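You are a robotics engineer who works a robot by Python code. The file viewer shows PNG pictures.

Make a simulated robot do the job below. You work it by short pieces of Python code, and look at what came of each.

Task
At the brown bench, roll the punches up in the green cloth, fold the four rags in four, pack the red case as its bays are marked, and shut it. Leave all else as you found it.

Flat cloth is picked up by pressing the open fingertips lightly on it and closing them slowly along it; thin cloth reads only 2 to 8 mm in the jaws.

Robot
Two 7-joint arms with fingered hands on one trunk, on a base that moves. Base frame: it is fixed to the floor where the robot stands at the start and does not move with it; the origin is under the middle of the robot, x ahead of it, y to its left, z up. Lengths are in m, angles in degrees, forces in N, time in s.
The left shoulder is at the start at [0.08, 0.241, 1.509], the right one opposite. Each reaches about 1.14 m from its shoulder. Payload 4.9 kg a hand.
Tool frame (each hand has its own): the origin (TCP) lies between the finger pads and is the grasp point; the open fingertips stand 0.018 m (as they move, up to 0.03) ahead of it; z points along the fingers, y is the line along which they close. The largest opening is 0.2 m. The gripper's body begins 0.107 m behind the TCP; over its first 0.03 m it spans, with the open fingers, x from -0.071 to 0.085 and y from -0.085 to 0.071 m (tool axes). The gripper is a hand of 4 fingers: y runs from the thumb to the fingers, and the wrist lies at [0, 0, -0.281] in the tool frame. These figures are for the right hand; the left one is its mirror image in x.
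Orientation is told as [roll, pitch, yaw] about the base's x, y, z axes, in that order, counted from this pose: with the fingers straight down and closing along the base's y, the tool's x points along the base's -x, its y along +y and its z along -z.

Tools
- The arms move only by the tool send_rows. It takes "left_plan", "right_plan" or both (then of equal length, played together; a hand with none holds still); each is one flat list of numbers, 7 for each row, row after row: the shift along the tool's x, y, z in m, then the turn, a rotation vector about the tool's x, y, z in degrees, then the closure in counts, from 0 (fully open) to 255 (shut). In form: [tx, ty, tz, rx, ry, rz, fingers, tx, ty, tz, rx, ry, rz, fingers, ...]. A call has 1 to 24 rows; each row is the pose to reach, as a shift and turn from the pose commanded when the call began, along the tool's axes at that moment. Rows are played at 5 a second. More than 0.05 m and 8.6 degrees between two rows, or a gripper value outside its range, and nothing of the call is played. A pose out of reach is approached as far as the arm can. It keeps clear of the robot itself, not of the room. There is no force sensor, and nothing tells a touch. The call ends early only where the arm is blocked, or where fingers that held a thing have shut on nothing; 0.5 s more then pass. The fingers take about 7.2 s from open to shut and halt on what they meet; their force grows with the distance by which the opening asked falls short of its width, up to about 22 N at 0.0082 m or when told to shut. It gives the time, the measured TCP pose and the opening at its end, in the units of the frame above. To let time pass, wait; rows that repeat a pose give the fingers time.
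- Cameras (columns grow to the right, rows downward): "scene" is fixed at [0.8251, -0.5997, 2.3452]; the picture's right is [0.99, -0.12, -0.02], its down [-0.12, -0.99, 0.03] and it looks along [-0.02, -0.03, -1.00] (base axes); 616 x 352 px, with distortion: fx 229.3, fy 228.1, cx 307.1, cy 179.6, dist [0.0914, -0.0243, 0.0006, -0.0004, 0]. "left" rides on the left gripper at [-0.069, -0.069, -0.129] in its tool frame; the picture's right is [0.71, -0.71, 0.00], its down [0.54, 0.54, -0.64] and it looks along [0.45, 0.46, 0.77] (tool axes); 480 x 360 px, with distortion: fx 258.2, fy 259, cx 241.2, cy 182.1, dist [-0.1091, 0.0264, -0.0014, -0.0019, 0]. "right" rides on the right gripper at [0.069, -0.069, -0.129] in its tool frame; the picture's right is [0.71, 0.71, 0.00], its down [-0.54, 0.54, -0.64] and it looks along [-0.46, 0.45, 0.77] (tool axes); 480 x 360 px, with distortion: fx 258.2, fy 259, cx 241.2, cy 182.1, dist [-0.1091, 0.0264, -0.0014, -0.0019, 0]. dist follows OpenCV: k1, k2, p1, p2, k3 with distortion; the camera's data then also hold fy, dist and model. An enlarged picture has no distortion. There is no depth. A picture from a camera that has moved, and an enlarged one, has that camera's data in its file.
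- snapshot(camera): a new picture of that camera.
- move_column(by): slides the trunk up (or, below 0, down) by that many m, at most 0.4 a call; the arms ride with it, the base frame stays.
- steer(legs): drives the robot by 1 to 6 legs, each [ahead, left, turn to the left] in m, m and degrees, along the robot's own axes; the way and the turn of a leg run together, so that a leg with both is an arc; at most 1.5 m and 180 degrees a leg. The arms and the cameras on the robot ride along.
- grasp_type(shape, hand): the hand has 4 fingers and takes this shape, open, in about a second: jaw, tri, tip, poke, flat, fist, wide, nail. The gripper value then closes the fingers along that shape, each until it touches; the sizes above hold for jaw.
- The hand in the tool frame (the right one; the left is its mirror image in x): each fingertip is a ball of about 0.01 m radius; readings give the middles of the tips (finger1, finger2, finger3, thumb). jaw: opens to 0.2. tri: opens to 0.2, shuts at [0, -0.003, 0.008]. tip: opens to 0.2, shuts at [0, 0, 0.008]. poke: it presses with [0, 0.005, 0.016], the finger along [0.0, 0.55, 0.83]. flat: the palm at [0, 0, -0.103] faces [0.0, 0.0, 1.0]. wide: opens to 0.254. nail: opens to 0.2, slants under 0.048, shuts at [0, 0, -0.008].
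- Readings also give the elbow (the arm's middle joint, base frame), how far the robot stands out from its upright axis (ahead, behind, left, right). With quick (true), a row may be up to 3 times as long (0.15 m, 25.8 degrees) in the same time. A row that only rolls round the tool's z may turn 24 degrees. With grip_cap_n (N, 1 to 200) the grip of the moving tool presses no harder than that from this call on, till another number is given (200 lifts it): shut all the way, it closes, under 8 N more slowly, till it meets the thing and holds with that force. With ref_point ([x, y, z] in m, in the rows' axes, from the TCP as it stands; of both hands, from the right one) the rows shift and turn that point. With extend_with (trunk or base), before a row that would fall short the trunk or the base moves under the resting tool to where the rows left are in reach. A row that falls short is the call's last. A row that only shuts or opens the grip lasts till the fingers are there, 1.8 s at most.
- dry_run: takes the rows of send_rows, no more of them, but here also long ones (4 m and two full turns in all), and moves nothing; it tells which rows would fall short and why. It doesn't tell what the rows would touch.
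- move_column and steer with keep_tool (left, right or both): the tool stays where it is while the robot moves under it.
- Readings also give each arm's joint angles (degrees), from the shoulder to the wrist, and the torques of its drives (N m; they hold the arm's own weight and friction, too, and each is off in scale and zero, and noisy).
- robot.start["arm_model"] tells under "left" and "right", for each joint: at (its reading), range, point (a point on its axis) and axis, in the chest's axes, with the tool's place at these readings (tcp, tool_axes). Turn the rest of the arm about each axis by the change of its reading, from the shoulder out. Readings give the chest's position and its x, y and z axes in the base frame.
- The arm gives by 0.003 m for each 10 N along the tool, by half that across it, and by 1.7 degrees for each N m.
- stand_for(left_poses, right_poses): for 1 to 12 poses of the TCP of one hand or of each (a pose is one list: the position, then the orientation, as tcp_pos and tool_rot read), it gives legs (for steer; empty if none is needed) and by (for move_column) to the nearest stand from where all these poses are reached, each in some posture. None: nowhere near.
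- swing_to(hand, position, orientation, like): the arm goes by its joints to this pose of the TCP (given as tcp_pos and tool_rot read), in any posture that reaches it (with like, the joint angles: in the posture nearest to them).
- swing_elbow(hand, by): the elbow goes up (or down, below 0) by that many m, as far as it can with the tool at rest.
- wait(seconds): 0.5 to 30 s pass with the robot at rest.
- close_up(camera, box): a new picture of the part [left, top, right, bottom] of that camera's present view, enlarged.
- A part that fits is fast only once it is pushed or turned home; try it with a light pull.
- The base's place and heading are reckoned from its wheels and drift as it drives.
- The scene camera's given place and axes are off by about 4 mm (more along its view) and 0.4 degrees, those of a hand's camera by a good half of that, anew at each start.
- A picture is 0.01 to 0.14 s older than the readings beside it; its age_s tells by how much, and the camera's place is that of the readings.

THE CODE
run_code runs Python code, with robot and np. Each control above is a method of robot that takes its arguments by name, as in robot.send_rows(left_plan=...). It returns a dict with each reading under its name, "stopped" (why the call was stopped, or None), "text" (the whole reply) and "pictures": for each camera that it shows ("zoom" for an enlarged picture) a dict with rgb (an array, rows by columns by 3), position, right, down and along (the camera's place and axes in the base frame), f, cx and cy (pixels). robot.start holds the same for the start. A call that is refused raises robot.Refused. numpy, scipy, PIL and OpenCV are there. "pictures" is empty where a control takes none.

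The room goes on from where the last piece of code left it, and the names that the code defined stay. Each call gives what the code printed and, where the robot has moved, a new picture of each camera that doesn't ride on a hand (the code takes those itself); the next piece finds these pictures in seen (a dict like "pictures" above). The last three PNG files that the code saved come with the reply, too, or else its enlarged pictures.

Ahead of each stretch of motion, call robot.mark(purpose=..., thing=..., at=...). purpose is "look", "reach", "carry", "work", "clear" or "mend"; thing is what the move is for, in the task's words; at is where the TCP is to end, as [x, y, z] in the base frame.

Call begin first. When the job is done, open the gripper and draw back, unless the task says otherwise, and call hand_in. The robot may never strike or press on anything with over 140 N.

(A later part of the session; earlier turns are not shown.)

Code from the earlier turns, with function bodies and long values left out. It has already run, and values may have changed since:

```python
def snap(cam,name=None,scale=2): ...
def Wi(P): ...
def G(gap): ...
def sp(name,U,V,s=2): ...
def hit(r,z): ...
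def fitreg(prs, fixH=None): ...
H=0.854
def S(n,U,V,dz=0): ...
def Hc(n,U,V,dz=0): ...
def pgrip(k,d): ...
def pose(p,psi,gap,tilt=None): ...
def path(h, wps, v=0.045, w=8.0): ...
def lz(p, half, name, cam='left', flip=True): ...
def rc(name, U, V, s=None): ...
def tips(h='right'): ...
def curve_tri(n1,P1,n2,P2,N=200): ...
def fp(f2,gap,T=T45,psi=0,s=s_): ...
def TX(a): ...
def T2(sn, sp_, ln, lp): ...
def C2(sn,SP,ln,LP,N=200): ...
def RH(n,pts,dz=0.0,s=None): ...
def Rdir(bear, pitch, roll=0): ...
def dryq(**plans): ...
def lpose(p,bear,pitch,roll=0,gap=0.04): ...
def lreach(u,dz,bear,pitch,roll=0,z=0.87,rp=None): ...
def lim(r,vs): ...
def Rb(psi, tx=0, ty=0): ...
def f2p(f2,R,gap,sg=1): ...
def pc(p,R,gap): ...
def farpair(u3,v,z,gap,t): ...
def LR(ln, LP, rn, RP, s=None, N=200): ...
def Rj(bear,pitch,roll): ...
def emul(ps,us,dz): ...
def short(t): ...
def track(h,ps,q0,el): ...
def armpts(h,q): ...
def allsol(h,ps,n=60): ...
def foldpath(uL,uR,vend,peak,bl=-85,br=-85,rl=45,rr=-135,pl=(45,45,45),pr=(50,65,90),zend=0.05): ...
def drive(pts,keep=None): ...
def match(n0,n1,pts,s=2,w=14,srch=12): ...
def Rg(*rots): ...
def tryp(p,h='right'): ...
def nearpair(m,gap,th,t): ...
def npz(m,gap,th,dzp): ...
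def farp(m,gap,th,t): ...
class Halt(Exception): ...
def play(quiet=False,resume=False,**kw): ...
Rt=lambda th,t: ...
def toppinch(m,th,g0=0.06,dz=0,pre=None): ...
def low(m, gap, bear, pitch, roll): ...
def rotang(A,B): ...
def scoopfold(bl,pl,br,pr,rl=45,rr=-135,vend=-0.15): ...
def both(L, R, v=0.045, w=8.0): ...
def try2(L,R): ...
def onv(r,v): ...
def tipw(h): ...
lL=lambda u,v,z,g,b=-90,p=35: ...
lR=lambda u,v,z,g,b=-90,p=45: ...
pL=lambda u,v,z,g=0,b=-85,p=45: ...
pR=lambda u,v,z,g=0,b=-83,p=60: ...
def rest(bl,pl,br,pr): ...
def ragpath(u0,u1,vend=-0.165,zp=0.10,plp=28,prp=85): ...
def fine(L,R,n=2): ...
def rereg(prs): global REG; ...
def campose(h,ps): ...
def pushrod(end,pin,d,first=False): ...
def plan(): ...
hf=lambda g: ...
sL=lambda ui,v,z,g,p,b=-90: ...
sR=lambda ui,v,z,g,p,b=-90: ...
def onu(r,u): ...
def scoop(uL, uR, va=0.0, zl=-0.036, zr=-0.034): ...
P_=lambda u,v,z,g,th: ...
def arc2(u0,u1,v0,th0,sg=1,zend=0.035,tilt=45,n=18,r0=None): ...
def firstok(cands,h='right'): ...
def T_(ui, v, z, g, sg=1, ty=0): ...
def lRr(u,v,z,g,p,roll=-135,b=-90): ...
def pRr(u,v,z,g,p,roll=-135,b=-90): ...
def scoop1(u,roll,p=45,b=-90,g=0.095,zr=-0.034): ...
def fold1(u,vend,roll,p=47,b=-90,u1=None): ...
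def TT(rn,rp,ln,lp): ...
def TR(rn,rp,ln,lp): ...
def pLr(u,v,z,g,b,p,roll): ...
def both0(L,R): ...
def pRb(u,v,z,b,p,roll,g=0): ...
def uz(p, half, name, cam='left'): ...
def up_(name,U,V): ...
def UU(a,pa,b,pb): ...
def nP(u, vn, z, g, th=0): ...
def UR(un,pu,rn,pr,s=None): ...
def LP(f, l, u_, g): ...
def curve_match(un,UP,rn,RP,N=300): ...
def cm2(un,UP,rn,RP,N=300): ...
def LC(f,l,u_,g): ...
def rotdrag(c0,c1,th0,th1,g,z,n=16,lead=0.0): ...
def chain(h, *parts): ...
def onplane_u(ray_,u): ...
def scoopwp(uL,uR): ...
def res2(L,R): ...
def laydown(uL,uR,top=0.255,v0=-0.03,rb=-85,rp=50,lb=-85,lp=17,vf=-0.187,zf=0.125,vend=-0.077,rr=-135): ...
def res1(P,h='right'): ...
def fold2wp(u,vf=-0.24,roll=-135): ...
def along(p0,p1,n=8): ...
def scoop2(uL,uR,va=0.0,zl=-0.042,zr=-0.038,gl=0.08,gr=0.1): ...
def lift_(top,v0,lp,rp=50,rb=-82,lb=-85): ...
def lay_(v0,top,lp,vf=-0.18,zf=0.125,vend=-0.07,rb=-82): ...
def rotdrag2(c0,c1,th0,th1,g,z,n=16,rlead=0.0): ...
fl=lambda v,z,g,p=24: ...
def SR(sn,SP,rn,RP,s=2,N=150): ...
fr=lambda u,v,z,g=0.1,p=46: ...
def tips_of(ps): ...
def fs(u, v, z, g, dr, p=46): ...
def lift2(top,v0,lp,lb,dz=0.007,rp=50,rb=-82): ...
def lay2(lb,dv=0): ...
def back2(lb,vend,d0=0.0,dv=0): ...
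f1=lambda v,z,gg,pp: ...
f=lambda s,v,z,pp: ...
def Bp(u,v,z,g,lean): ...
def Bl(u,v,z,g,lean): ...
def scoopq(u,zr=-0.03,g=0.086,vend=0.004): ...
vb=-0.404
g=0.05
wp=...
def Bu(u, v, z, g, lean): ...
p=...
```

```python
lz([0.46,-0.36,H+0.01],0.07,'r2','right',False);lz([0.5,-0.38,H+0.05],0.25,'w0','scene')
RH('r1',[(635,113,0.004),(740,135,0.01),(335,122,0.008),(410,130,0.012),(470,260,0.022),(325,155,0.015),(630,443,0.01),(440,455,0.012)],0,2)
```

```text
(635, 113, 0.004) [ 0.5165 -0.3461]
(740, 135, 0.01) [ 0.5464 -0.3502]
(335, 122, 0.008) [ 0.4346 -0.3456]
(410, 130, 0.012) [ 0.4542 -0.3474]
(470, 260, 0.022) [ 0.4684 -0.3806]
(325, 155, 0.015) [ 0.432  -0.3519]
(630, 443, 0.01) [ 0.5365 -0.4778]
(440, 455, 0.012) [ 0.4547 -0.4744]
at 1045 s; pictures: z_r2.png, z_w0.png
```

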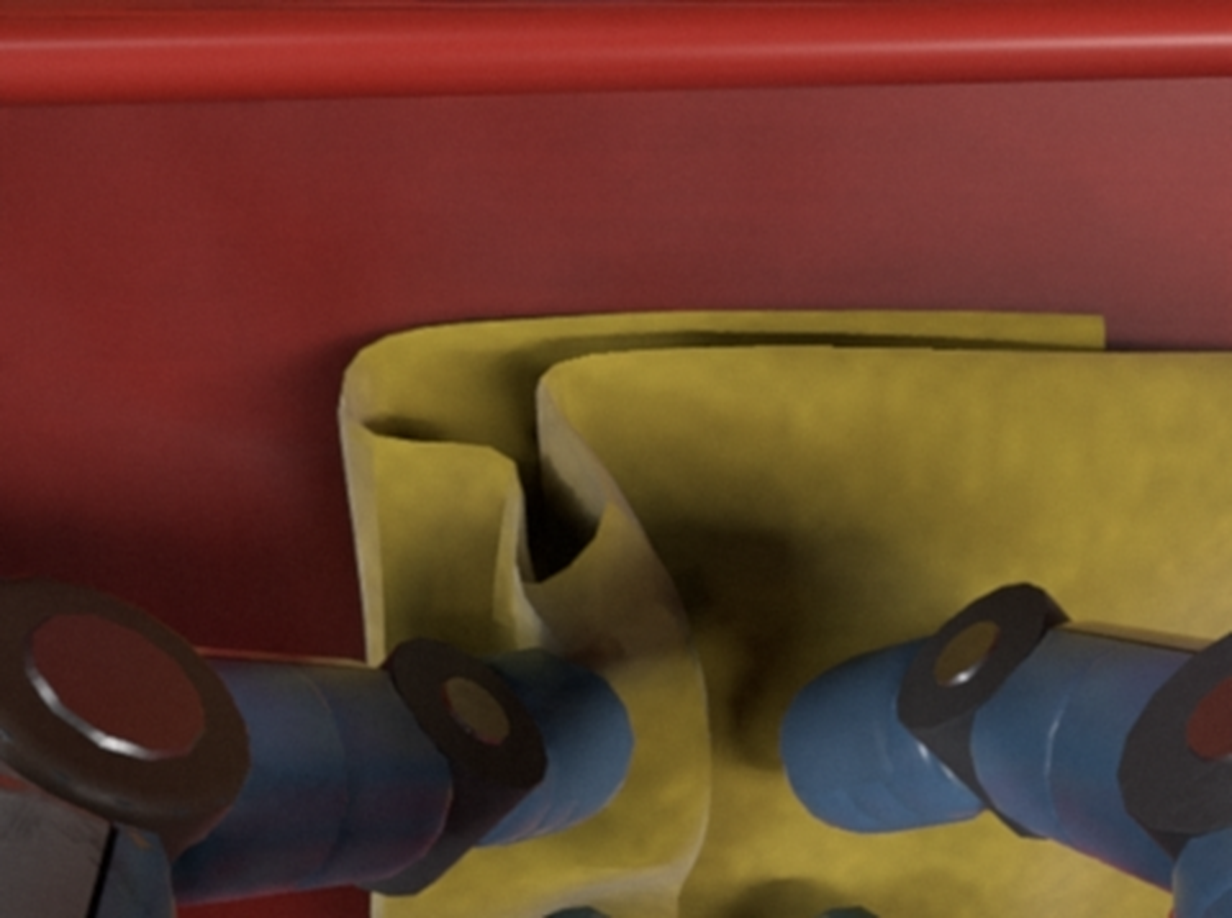

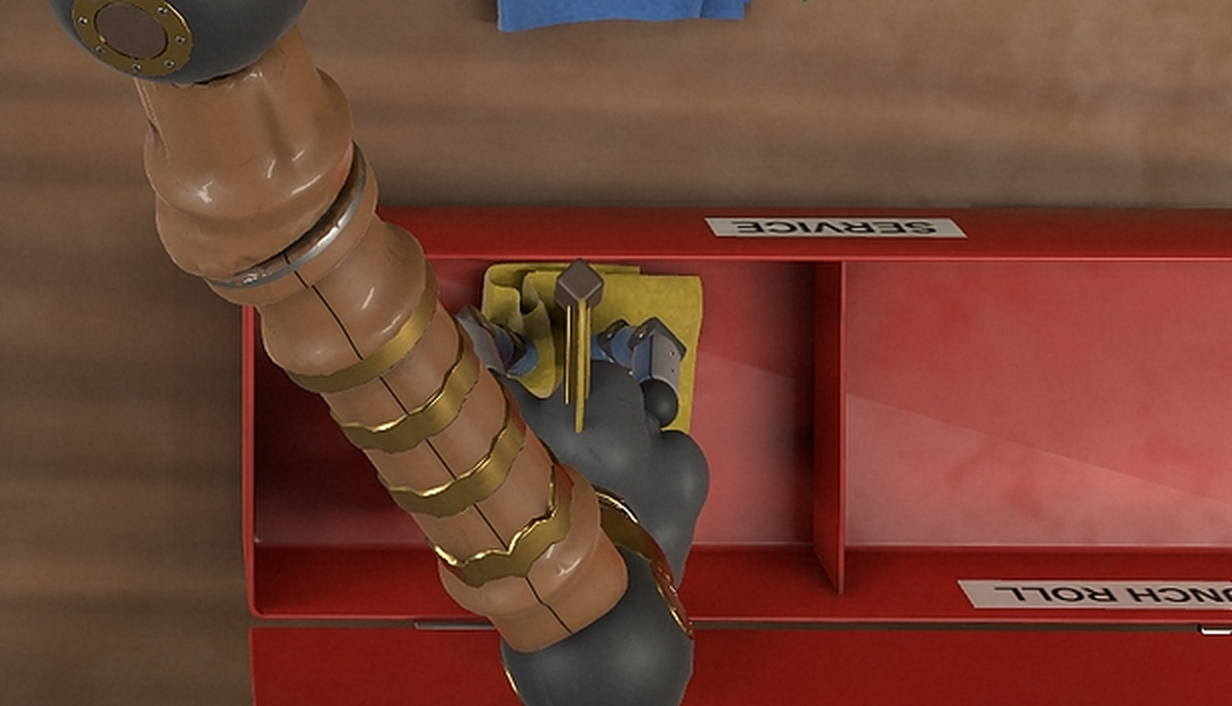

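```python
p=path('right',[(Bu(0.434,-0.406,0.026,0.05,4),2),(Bl(0.458,-0.406,0.03,0.062,2),3),(Bl(0.432,-0.406,0.028,0.068,1),3)])
if tryp(p):
    robot.mark(purpose='mend',thing='yellow rag',at=list(p[-1][0]));play(right=p,resume=True);print(tipw('right'));snap('right','r1');lz([0.5,-0.38,H+0.05],0.25,'w0','scene')
```

```text
right t 1047.5 tcp [ 0.4005 -0.4066  0.8897] err [-0.6 -0.6  0.2] gap 0.0675 q [-55.3, -56.9, 113.9, 40.6, 52.2, -78.1, -6.2]
[[ 0.4324 -0.3754  0.0282]
 [ 0.4313 -0.438   0.0283]
 [ 0.3699 -0.4364  0.0267]
 [ 0.37   -0.3762  0.0272]]
at 1047 s; pictures: scene, s_r1.png, z_w0.png
```

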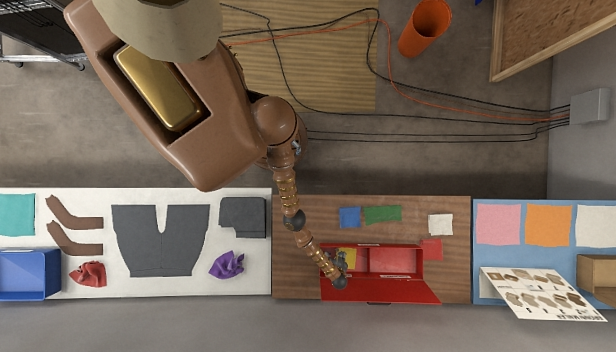

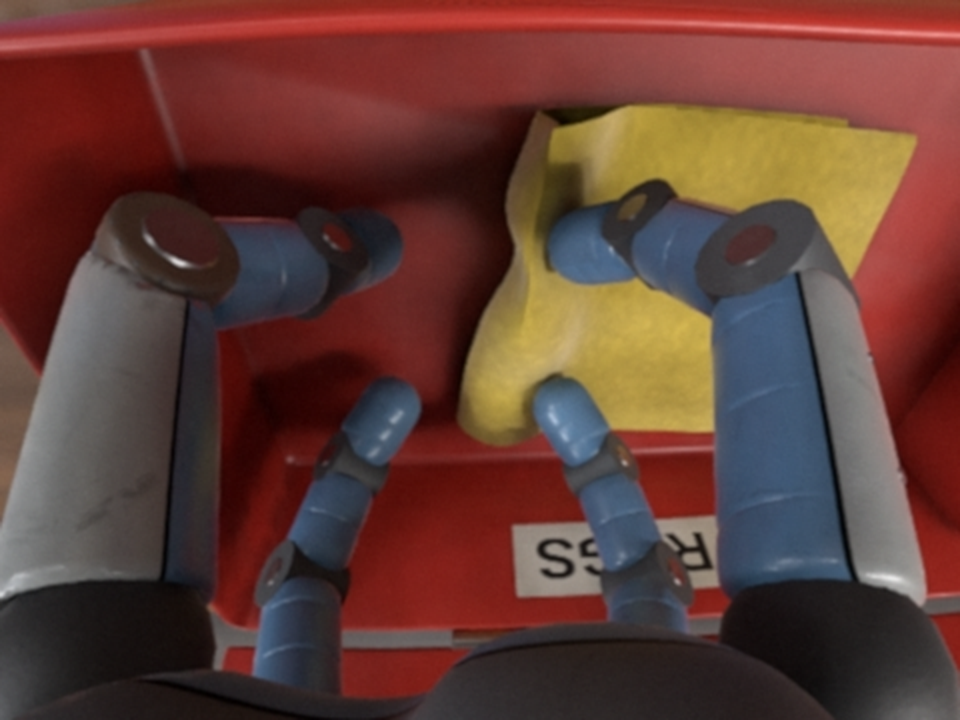

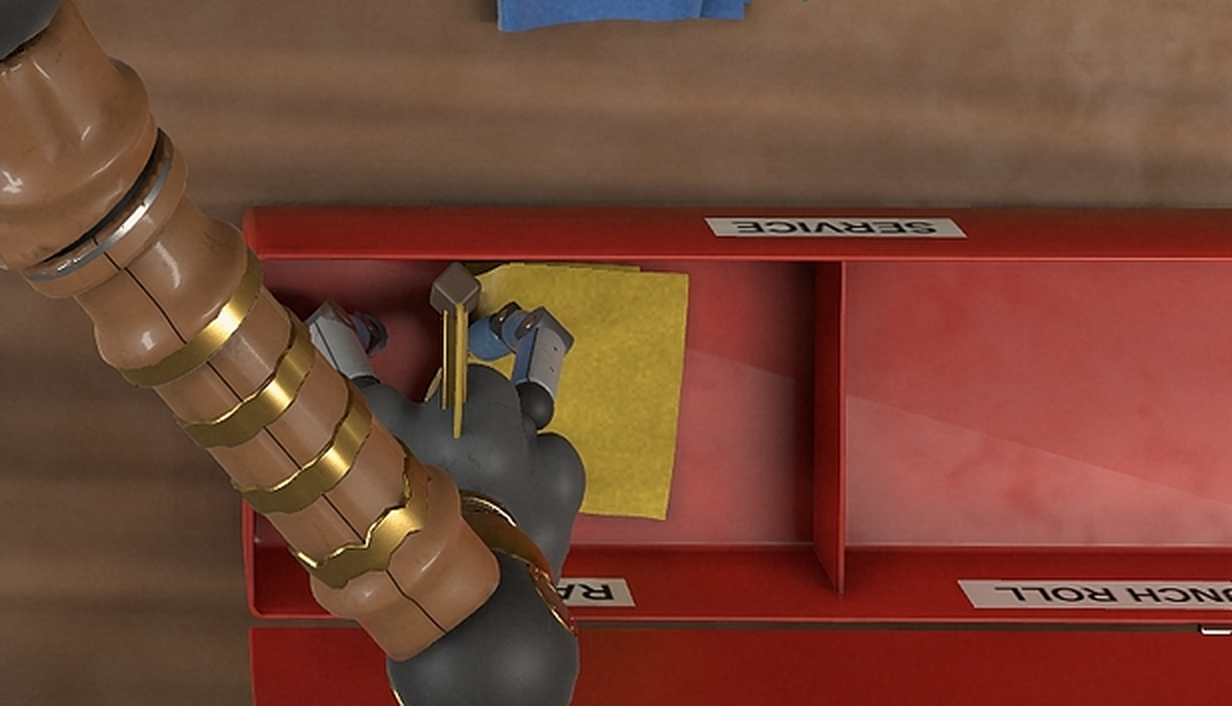

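```python
lz([0.43,-0.37,H+0.015],0.075,'r2','right',False);lz([0.43,-0.45,H+0.015],0.075,'r3','right',False)
```

```text
at 1047 s; pictures: z_r2.png, z_r3.png
```

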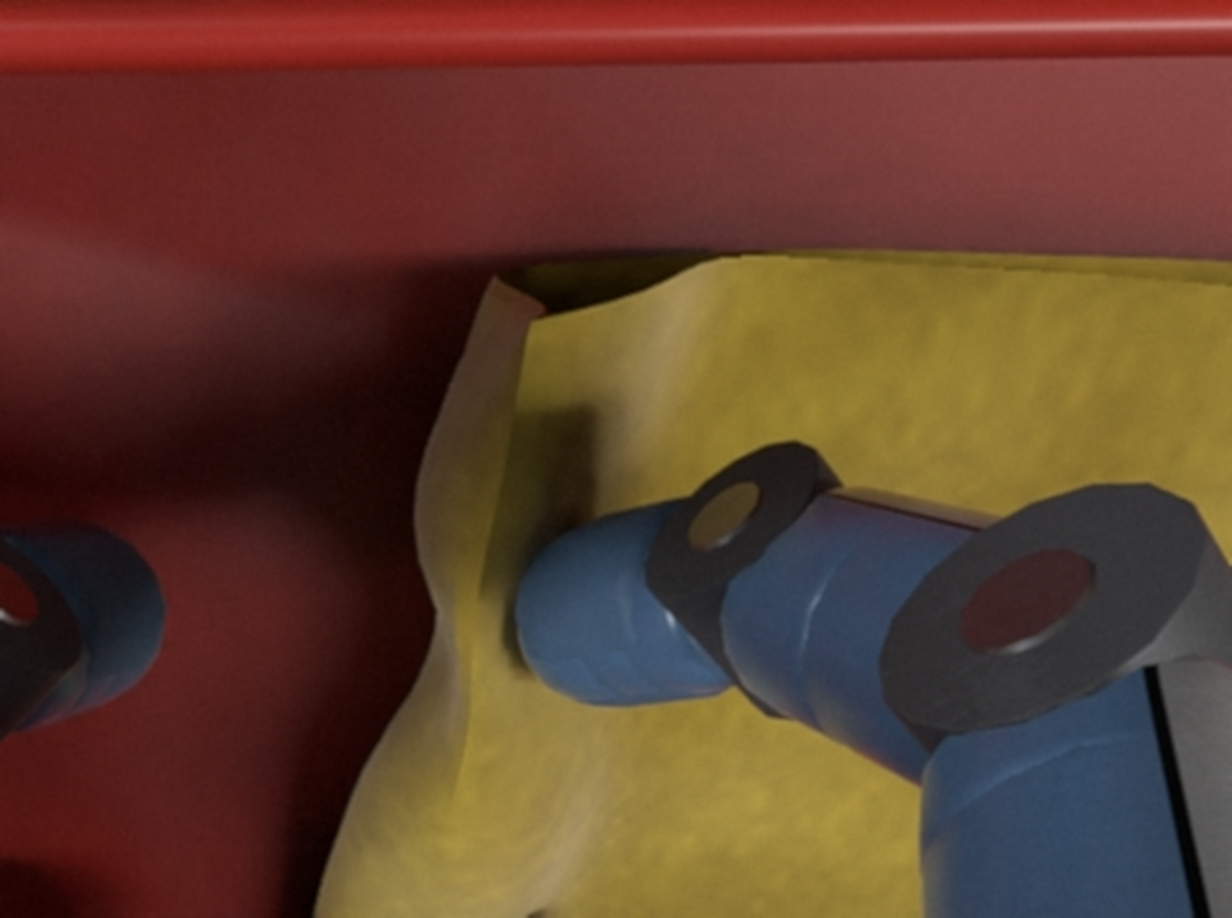

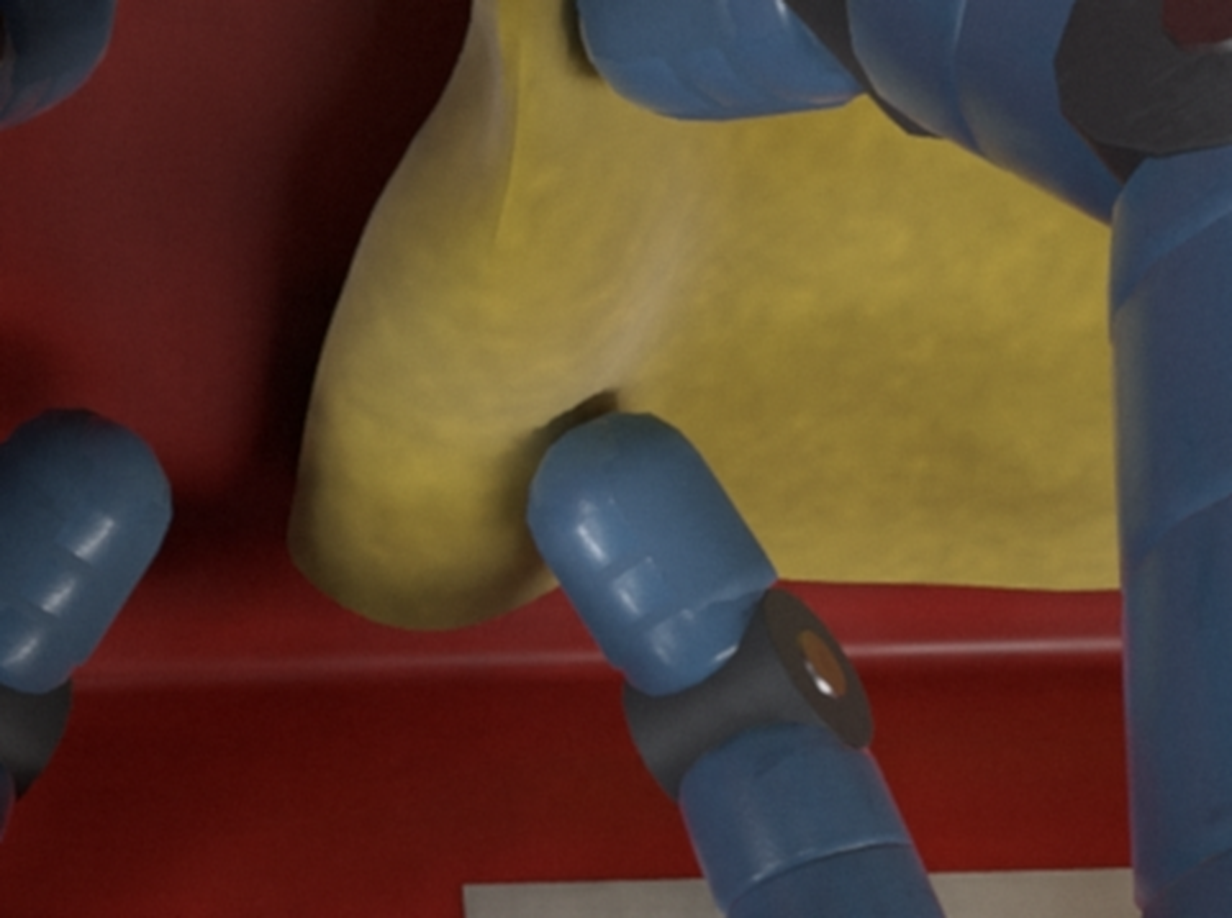

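```python
p=path('right',[(Bl(0.422,-0.406,0.021,0.056,0),2),(Bl(0.404,-0.406,0.018,0.038,0),4)])
if tryp(p):
    play(right=p,resume=True);print(tipw('right'));snap('right','r1');lz([0.5,-0.38,H+0.05],0.25,'w0','scene')
```

```text
right t 1049.1 tcp [ 0.3838 -0.4067  0.8798] err [-0.1 -0.7 -0.2] gap 0.0387 q [-54.4, -56.5, 113.2, 40.1, 51.9, -77.8, -7.0]
[[ 0.4035 -0.3872  0.0193]
 [ 0.4017 -0.4247  0.0178]
 [ 0.3643 -0.4252  0.0187]
 [ 0.3647 -0.3874  0.0191]]
at 1049 s; pictures: scene, s_r1.png, z_w0.png
```

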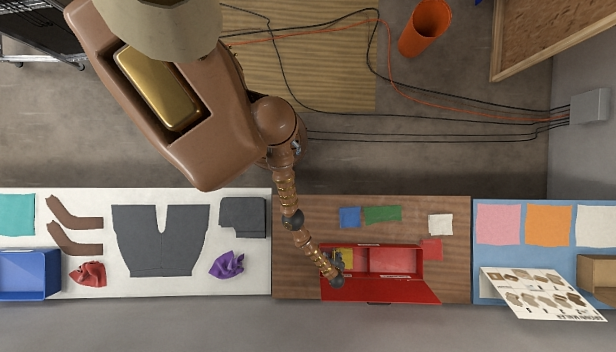

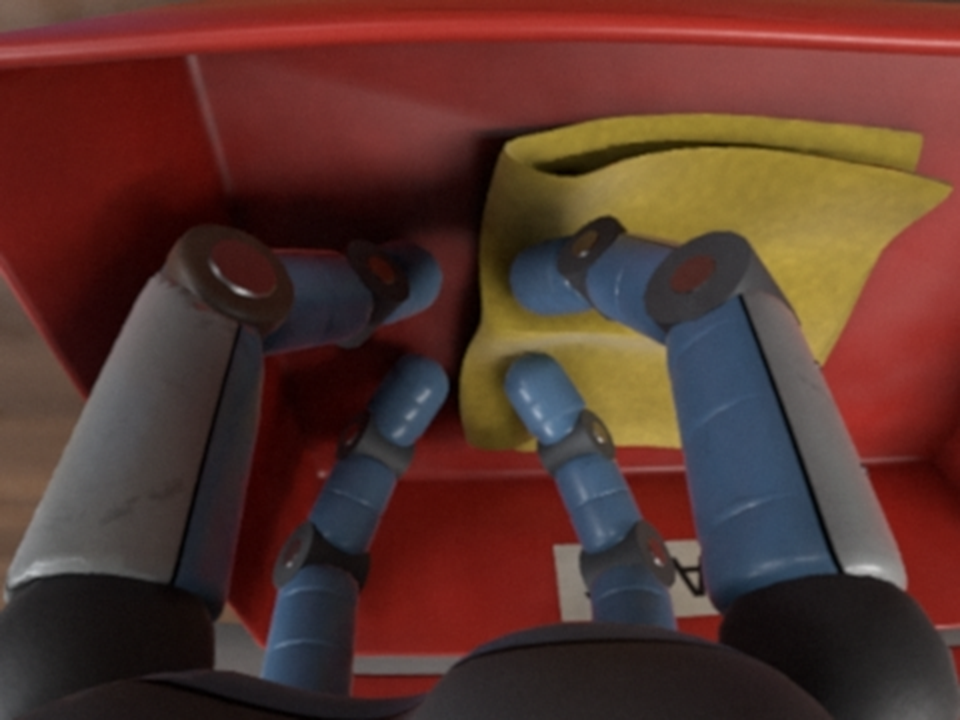

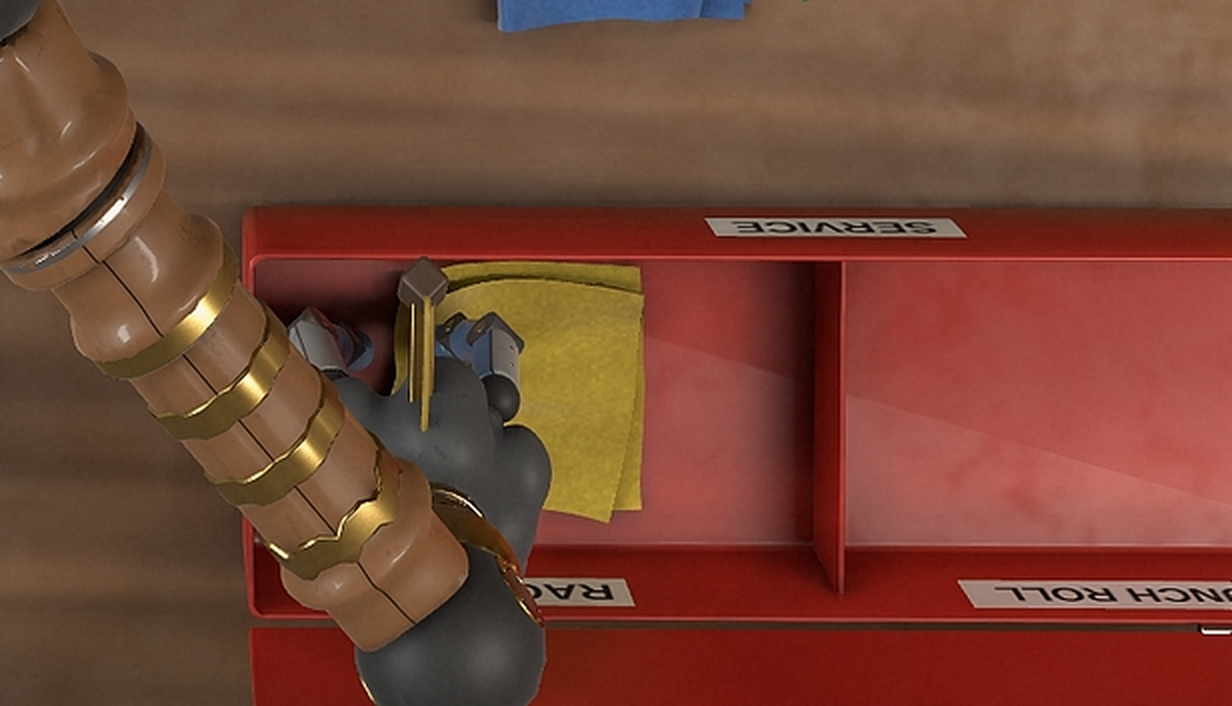

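```python
p=path('right',[(Bp(0.386,-0.406,0.055,0.05,1),3),(Bu(0.432,-0.41,0.055,0.05,3),2)])
if tryp(p):
    play(right=p,resume=True);print(tipw('right'));snap('right','r1');lz([0.5,-0.38,H+0.05],0.25,'w0','scene')
```

```text
right t 1050.8 tcp [ 0.4552 -0.4105  0.9194] err [-0.8 -0.4  1.1] gap 0.0492 q [-60.9, -60.3, 115.2, 36.1, 55.6, -77.5, -5.4]
[[ 0.4807 -0.3859  0.0587]
 [ 0.4796 -0.4359  0.0587]
 [ 0.4307 -0.4352  0.0562]
 [ 0.4316 -0.386   0.0569]]
at 1051 s; pictures: scene, s_r1.png, z_w0.png
```

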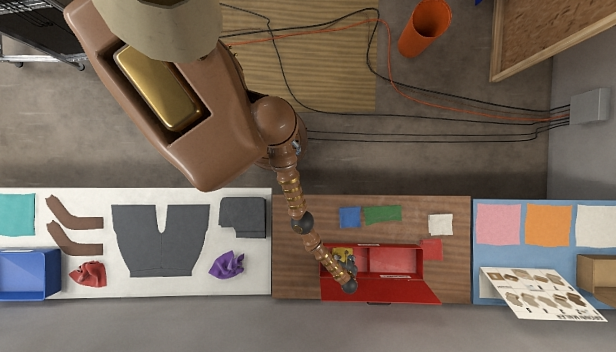

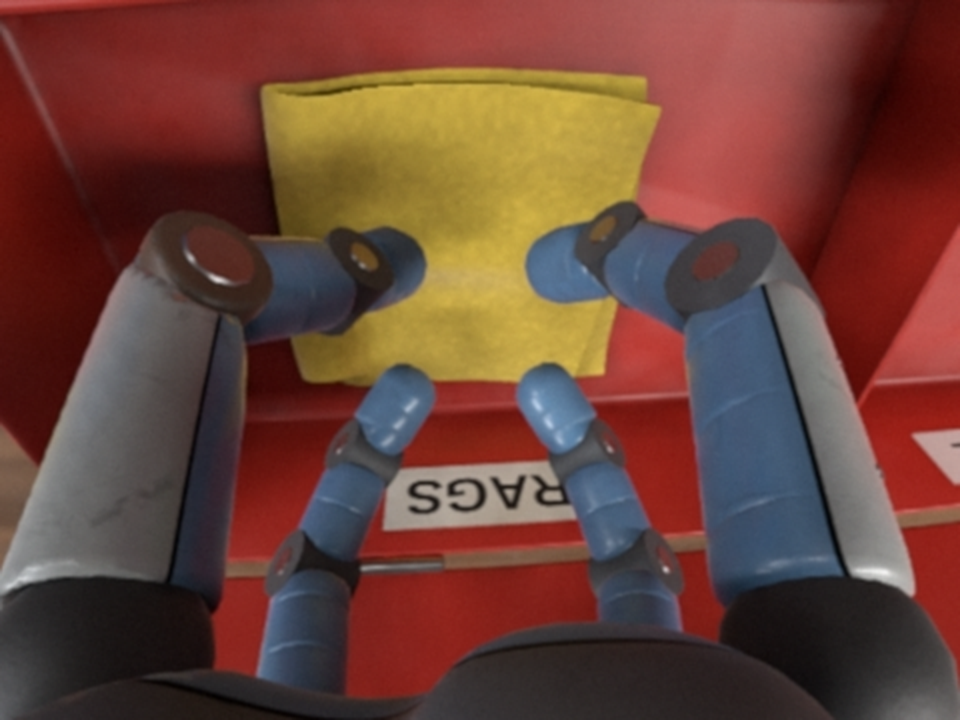

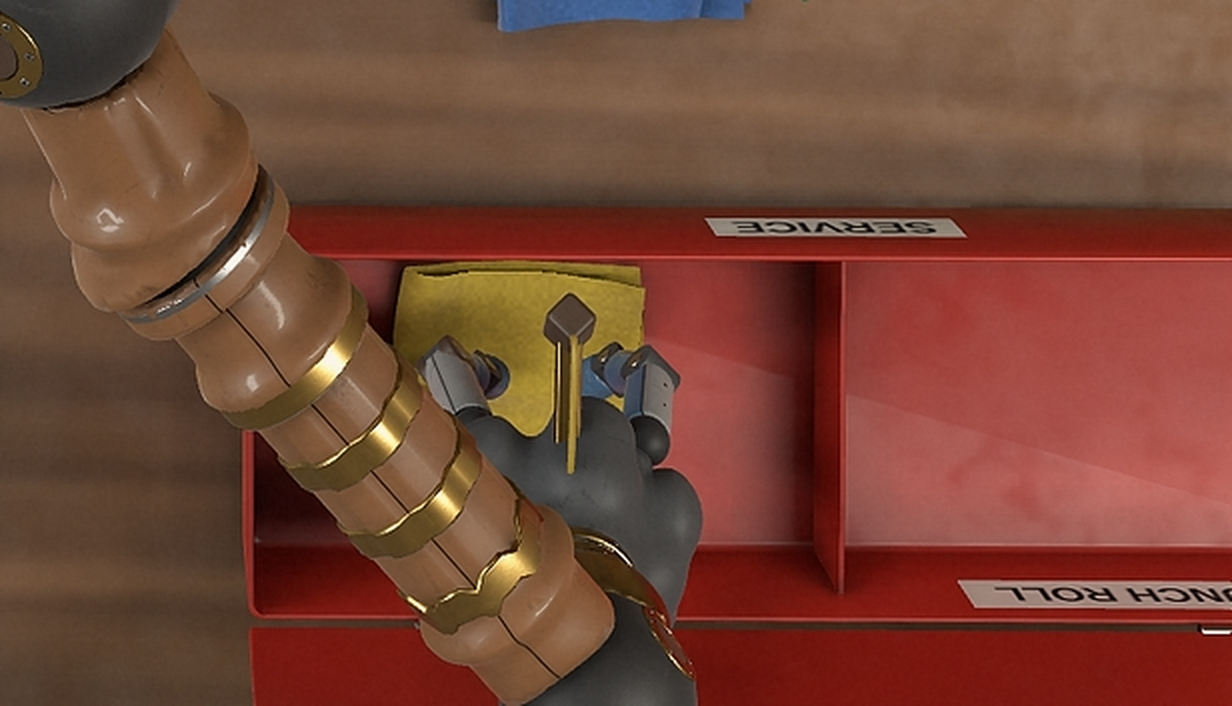

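```python
g=0.05
p=firstok([[(Bu(0.432,-0.409,0.022,g,ll),2),(Bu(0.432,-0.409,0.0115,g,ll),2)] for ll in(2,3,4)])
robot.mark(purpose='carry',thing='yellow rag',at=list(Bu(0.37,-0.405,0.0115,g,1)[0]));play(right=p,grip_cap_n=12);print(tipw('right'))
p=path('right',[(Bu(0.42,-0.408,0.0115,g,2),2)]);play(right=p);snap('right','r1');lz([0.5,-0.38,H+0.05],0.25,'w0','scene');print(tipw('right'))
```

```text
cand 0 4
right t 1052.1 tcp [ 0.4566 -0.411   0.8772] err [ 0.3 -2.   2.9] gap 0.0498 q [-72.2, -63.2, 117.7, 12.8, 59.5, -68.7, -15.2]
[[ 0.4819 -0.3863  0.016 ]
 [ 0.481  -0.4363  0.016 ]
 [ 0.432  -0.4357  0.0145]
 [ 0.4329 -0.3865  0.0151]]
right t 1053.0 tcp [ 0.4466 -0.4103  0.8769] err [ 2.2 -2.6  2.6] gap 0.0501 q [-65.5, -60.4, 115.2, 25.2, 56.9, -71.8, -10.1]
[[ 0.4718 -0.3856  0.0156]
 [ 0.471  -0.4356  0.0158]
 [ 0.4242 -0.4342  0.014 ]
 [ 0.4224 -0.3857  0.015 ]]
at 1053 s; pictures: scene, s_r1.png, z_w0.png
```

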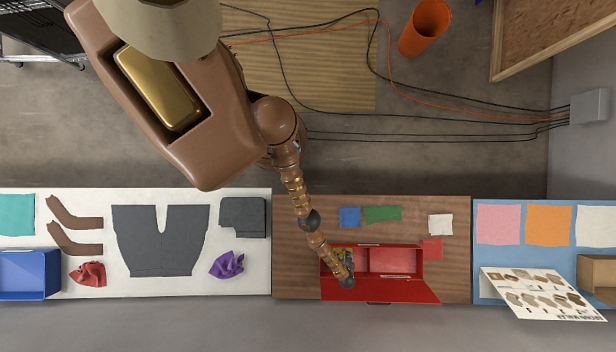

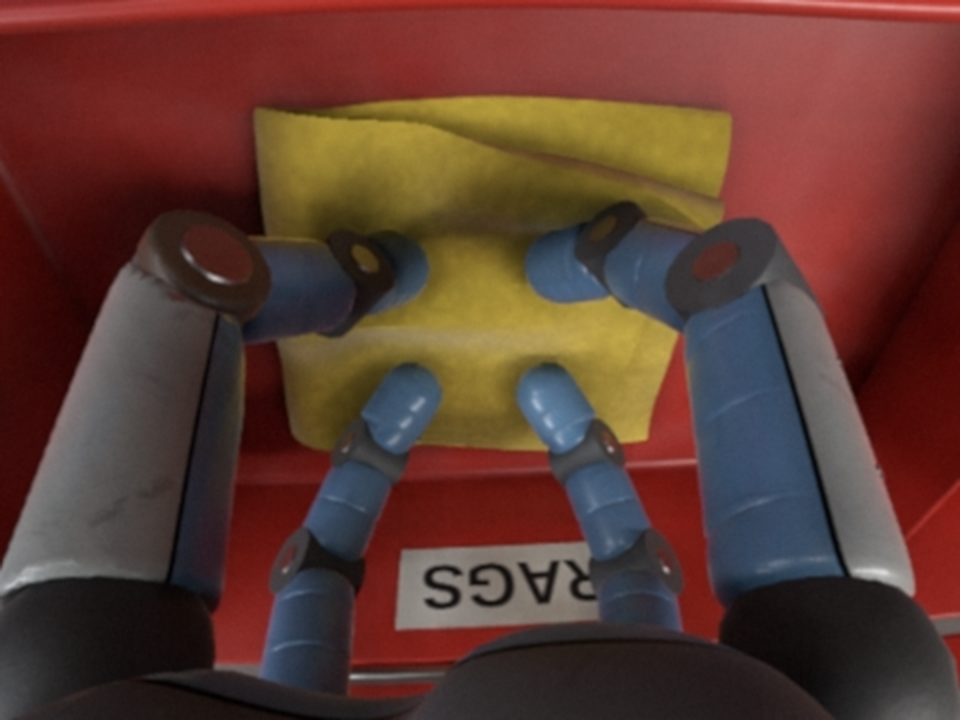

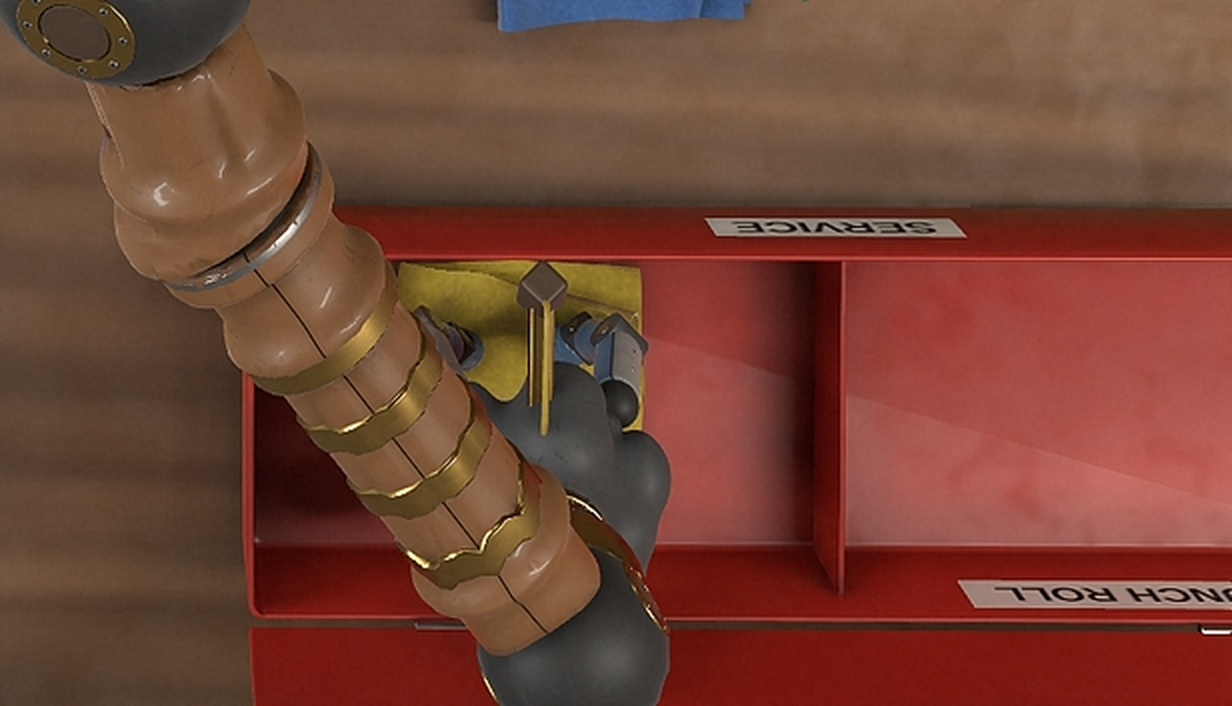

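```python
p=path('right',[(Bu(0.432,-0.407,0.0135,g,2.5),2),(Bu(0.432,-0.406,0.06,g,3),2),Bp(0.46,-0.395,0.13,0.06,3)])
if tryp(p):
    robot.mark(purpose='clear',thing='yellow rag',at=list(p[-1][0]));play(right=p);snap('right','r1');lz([0.5,-0.3,H+0.05],0.3,'w0','scene')
```

```text
right t 1054.8 tcp [ 0.4596 -0.3954  0.9916] err [ 0.  -0.4 -0.4] gap 0.0606 q [-54.9, -60.5, 115.3, 52.4, 53.9, -87.5, 1.6]
at 1055 s; pictures: scene, s_r1.png, z_w0.png
```

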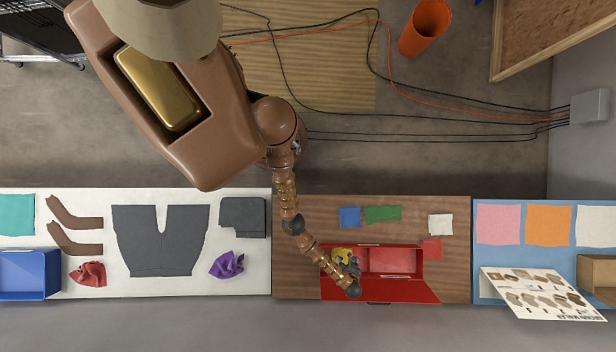

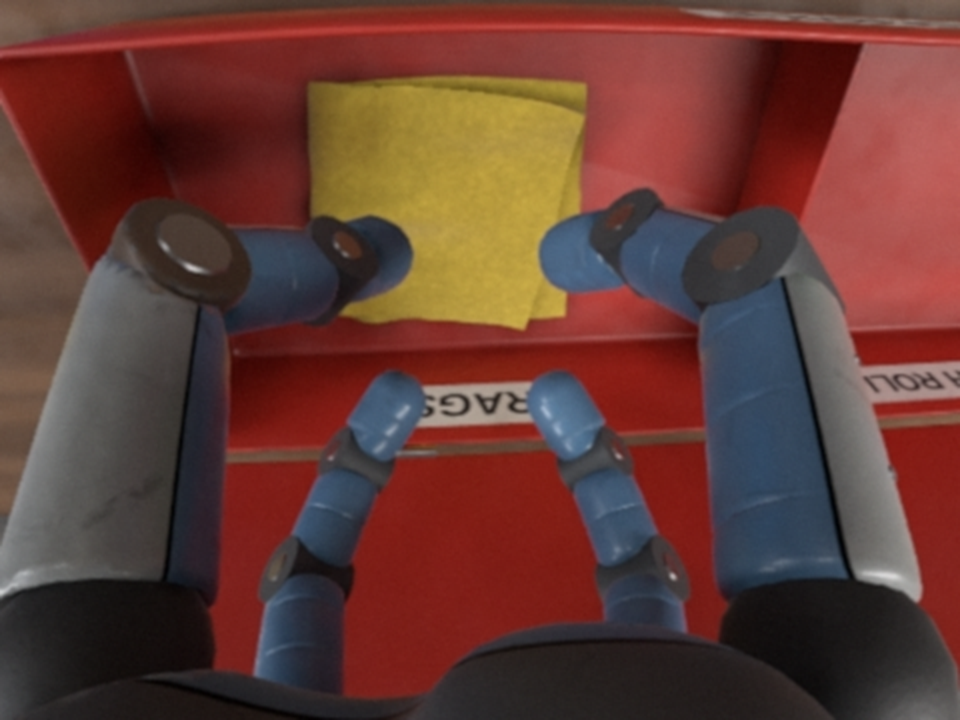

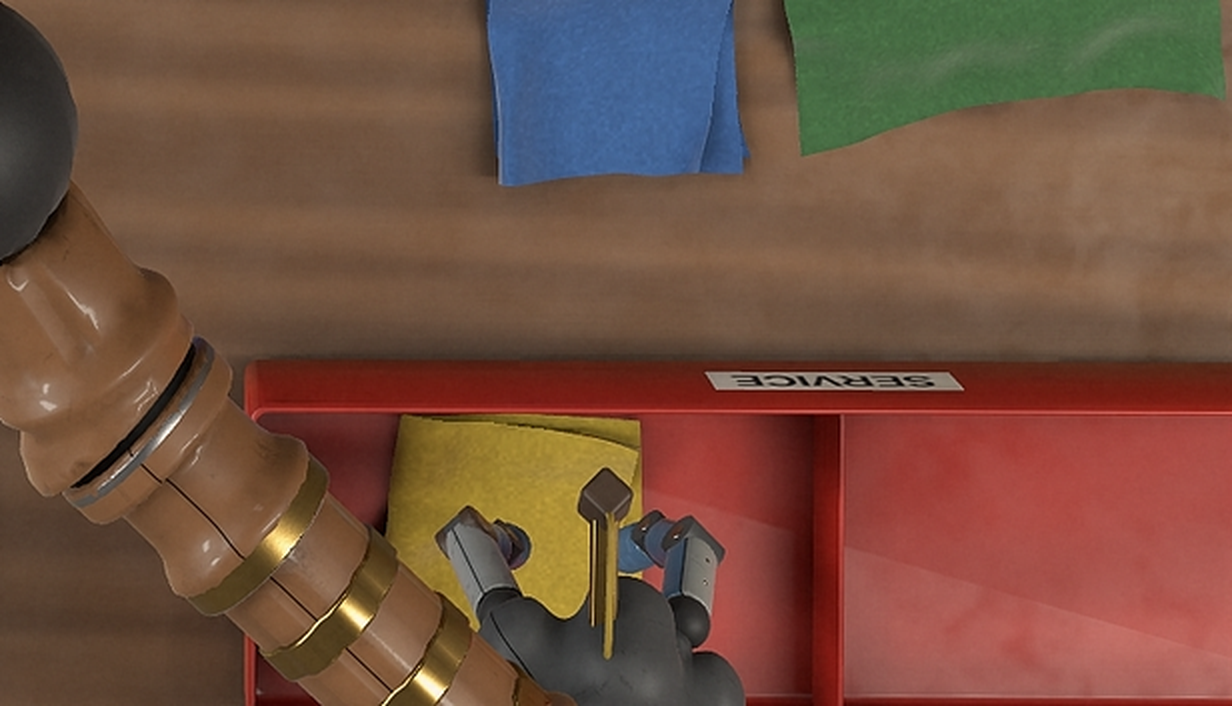

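```python
g=0.07;z=0.0088;c0=(0.505,-0.142);c1=(0.497,-0.043)
p=path('right',[P_(0.485,-0.26,0.135,g,-40),P_(*c0,0.065,g,3.5),(P_(*c0,0.02,g,3.5),2),(P_(*c0,z,g,3.5),2)],w=8.4)
p2=rotdrag2(c0,c1,3.5,0,g,z,6)
if tryp(p+p2):
    robot.mark(purpose='reach',thing='blue rag',at=list(p[-1][0]));play(right=p,grip_cap_n=12);print(tipw('right'))
    robot.mark(purpose='carry',thing='blue rag',at=list(p2[-1][0]));play(right=p2)
    uz([0.5,-0.03,H],0.14,'l1');snap('right','r1')
```

```text
right t 1058.3 tcp [ 0.5057 -0.1422  0.8729] err [ 0.7 -0.2  2.1] gap 0.0708 q [-45.0, -51.1, 85.9, 85.3, 51.2, -83.8, -58.3]
[[ 0.4717 -0.1131  0.0114]
 [ 0.5357 -0.1082  0.0112]
 [ 0.5391 -0.1725  0.0106]
 [ 0.4759 -0.1757  0.0113]]
right t 1060.0 tcp [ 0.4981 -0.0436  0.8726] err [ 1.1 -0.7  1.8] gap 0.0705 q [-39.8, -45.8, 79.9, 98.6, 44.5, -88.5, -45.8]
at 1060 s; pictures: scene, z_l1.png, s_r1.png
```

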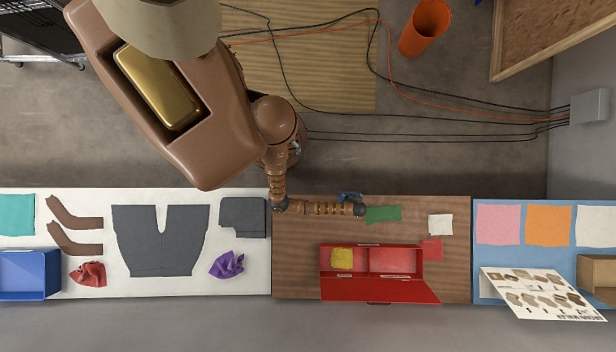

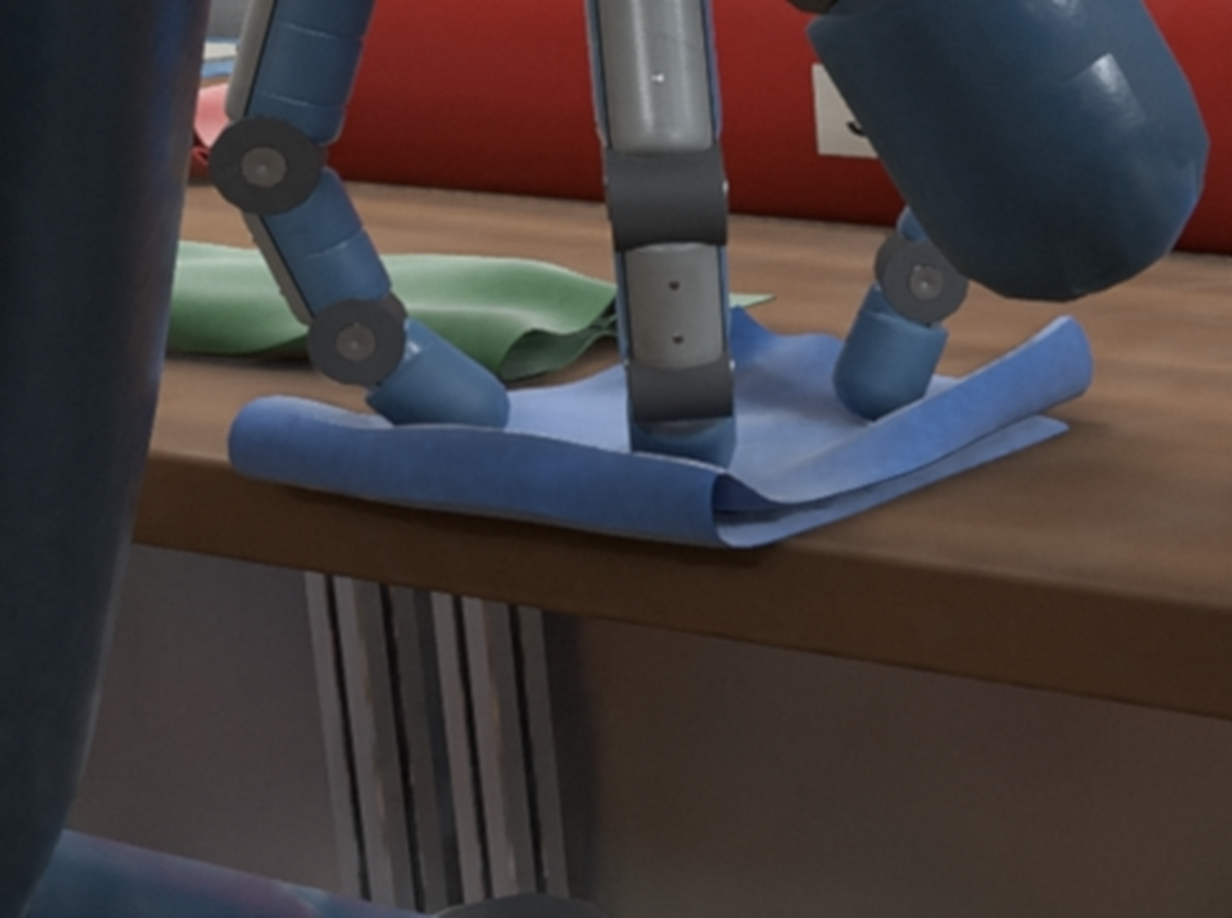

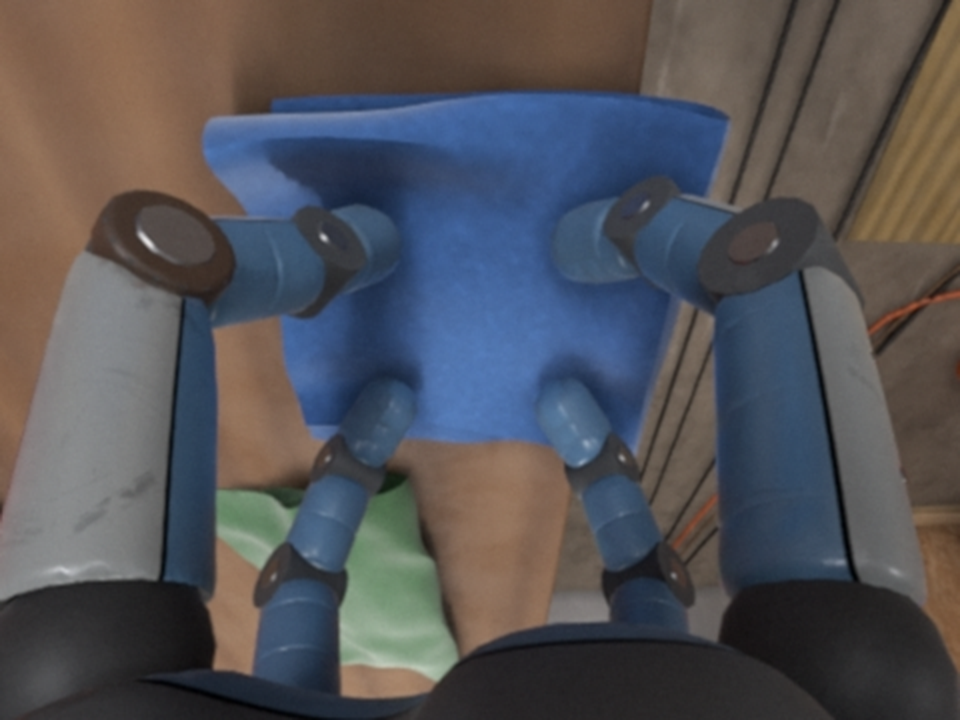

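```python
def scoopq(u,zr=-0.019,g=0.1,vend=0.003):
    f1=lambda v,z,gg,pp:lRr(u,v,z,gg,pp,-135)
    return [pRr(u,0.015,0.072,g-0.01,70),f1(0.066,0.012,g,50),(f1(0.05,zr,g,45),2),(f1(0.012,zr,g-0.004,45),2),(f1(0.012,-0.005,0.066,46),5),(f1(0.0105,0.007,0.038,46),5),(f1(vend,0.0135,0,48),8)]
u=0.495
p=path('right',[(P_(0.497,-0.043,0.055,0.076,0),2)]+scoopq(u))
if tryp(p):
    robot.mark(purpose='reach',thing='blue rag',at=list(p[-1][0]));play(right=p,grip_cap_n=12,resume=True)
    snap('right','r1');lz([0.45,-0.1,H],0.3,'w0','scene');print(tipw('right'))
```

```text
right t 1067.6 tcp [0.4961 0.003  0.8778] err [ 1.1 -0.5 -0.1] gap 0.0078 q [-50.6, -46.3, 57.8, 107.6, 2.2, -103.4, -14.3]
[[ 0.4888  0.0071  0.0096]
 [ 0.5034  0.0051  0.011 ]
 [ 0.5022 -0.0095  0.0254]
 [ 0.4882 -0.0073  0.0244]]
at 1068 s; pictures: scene, s_r1.png, z_w0.png
```

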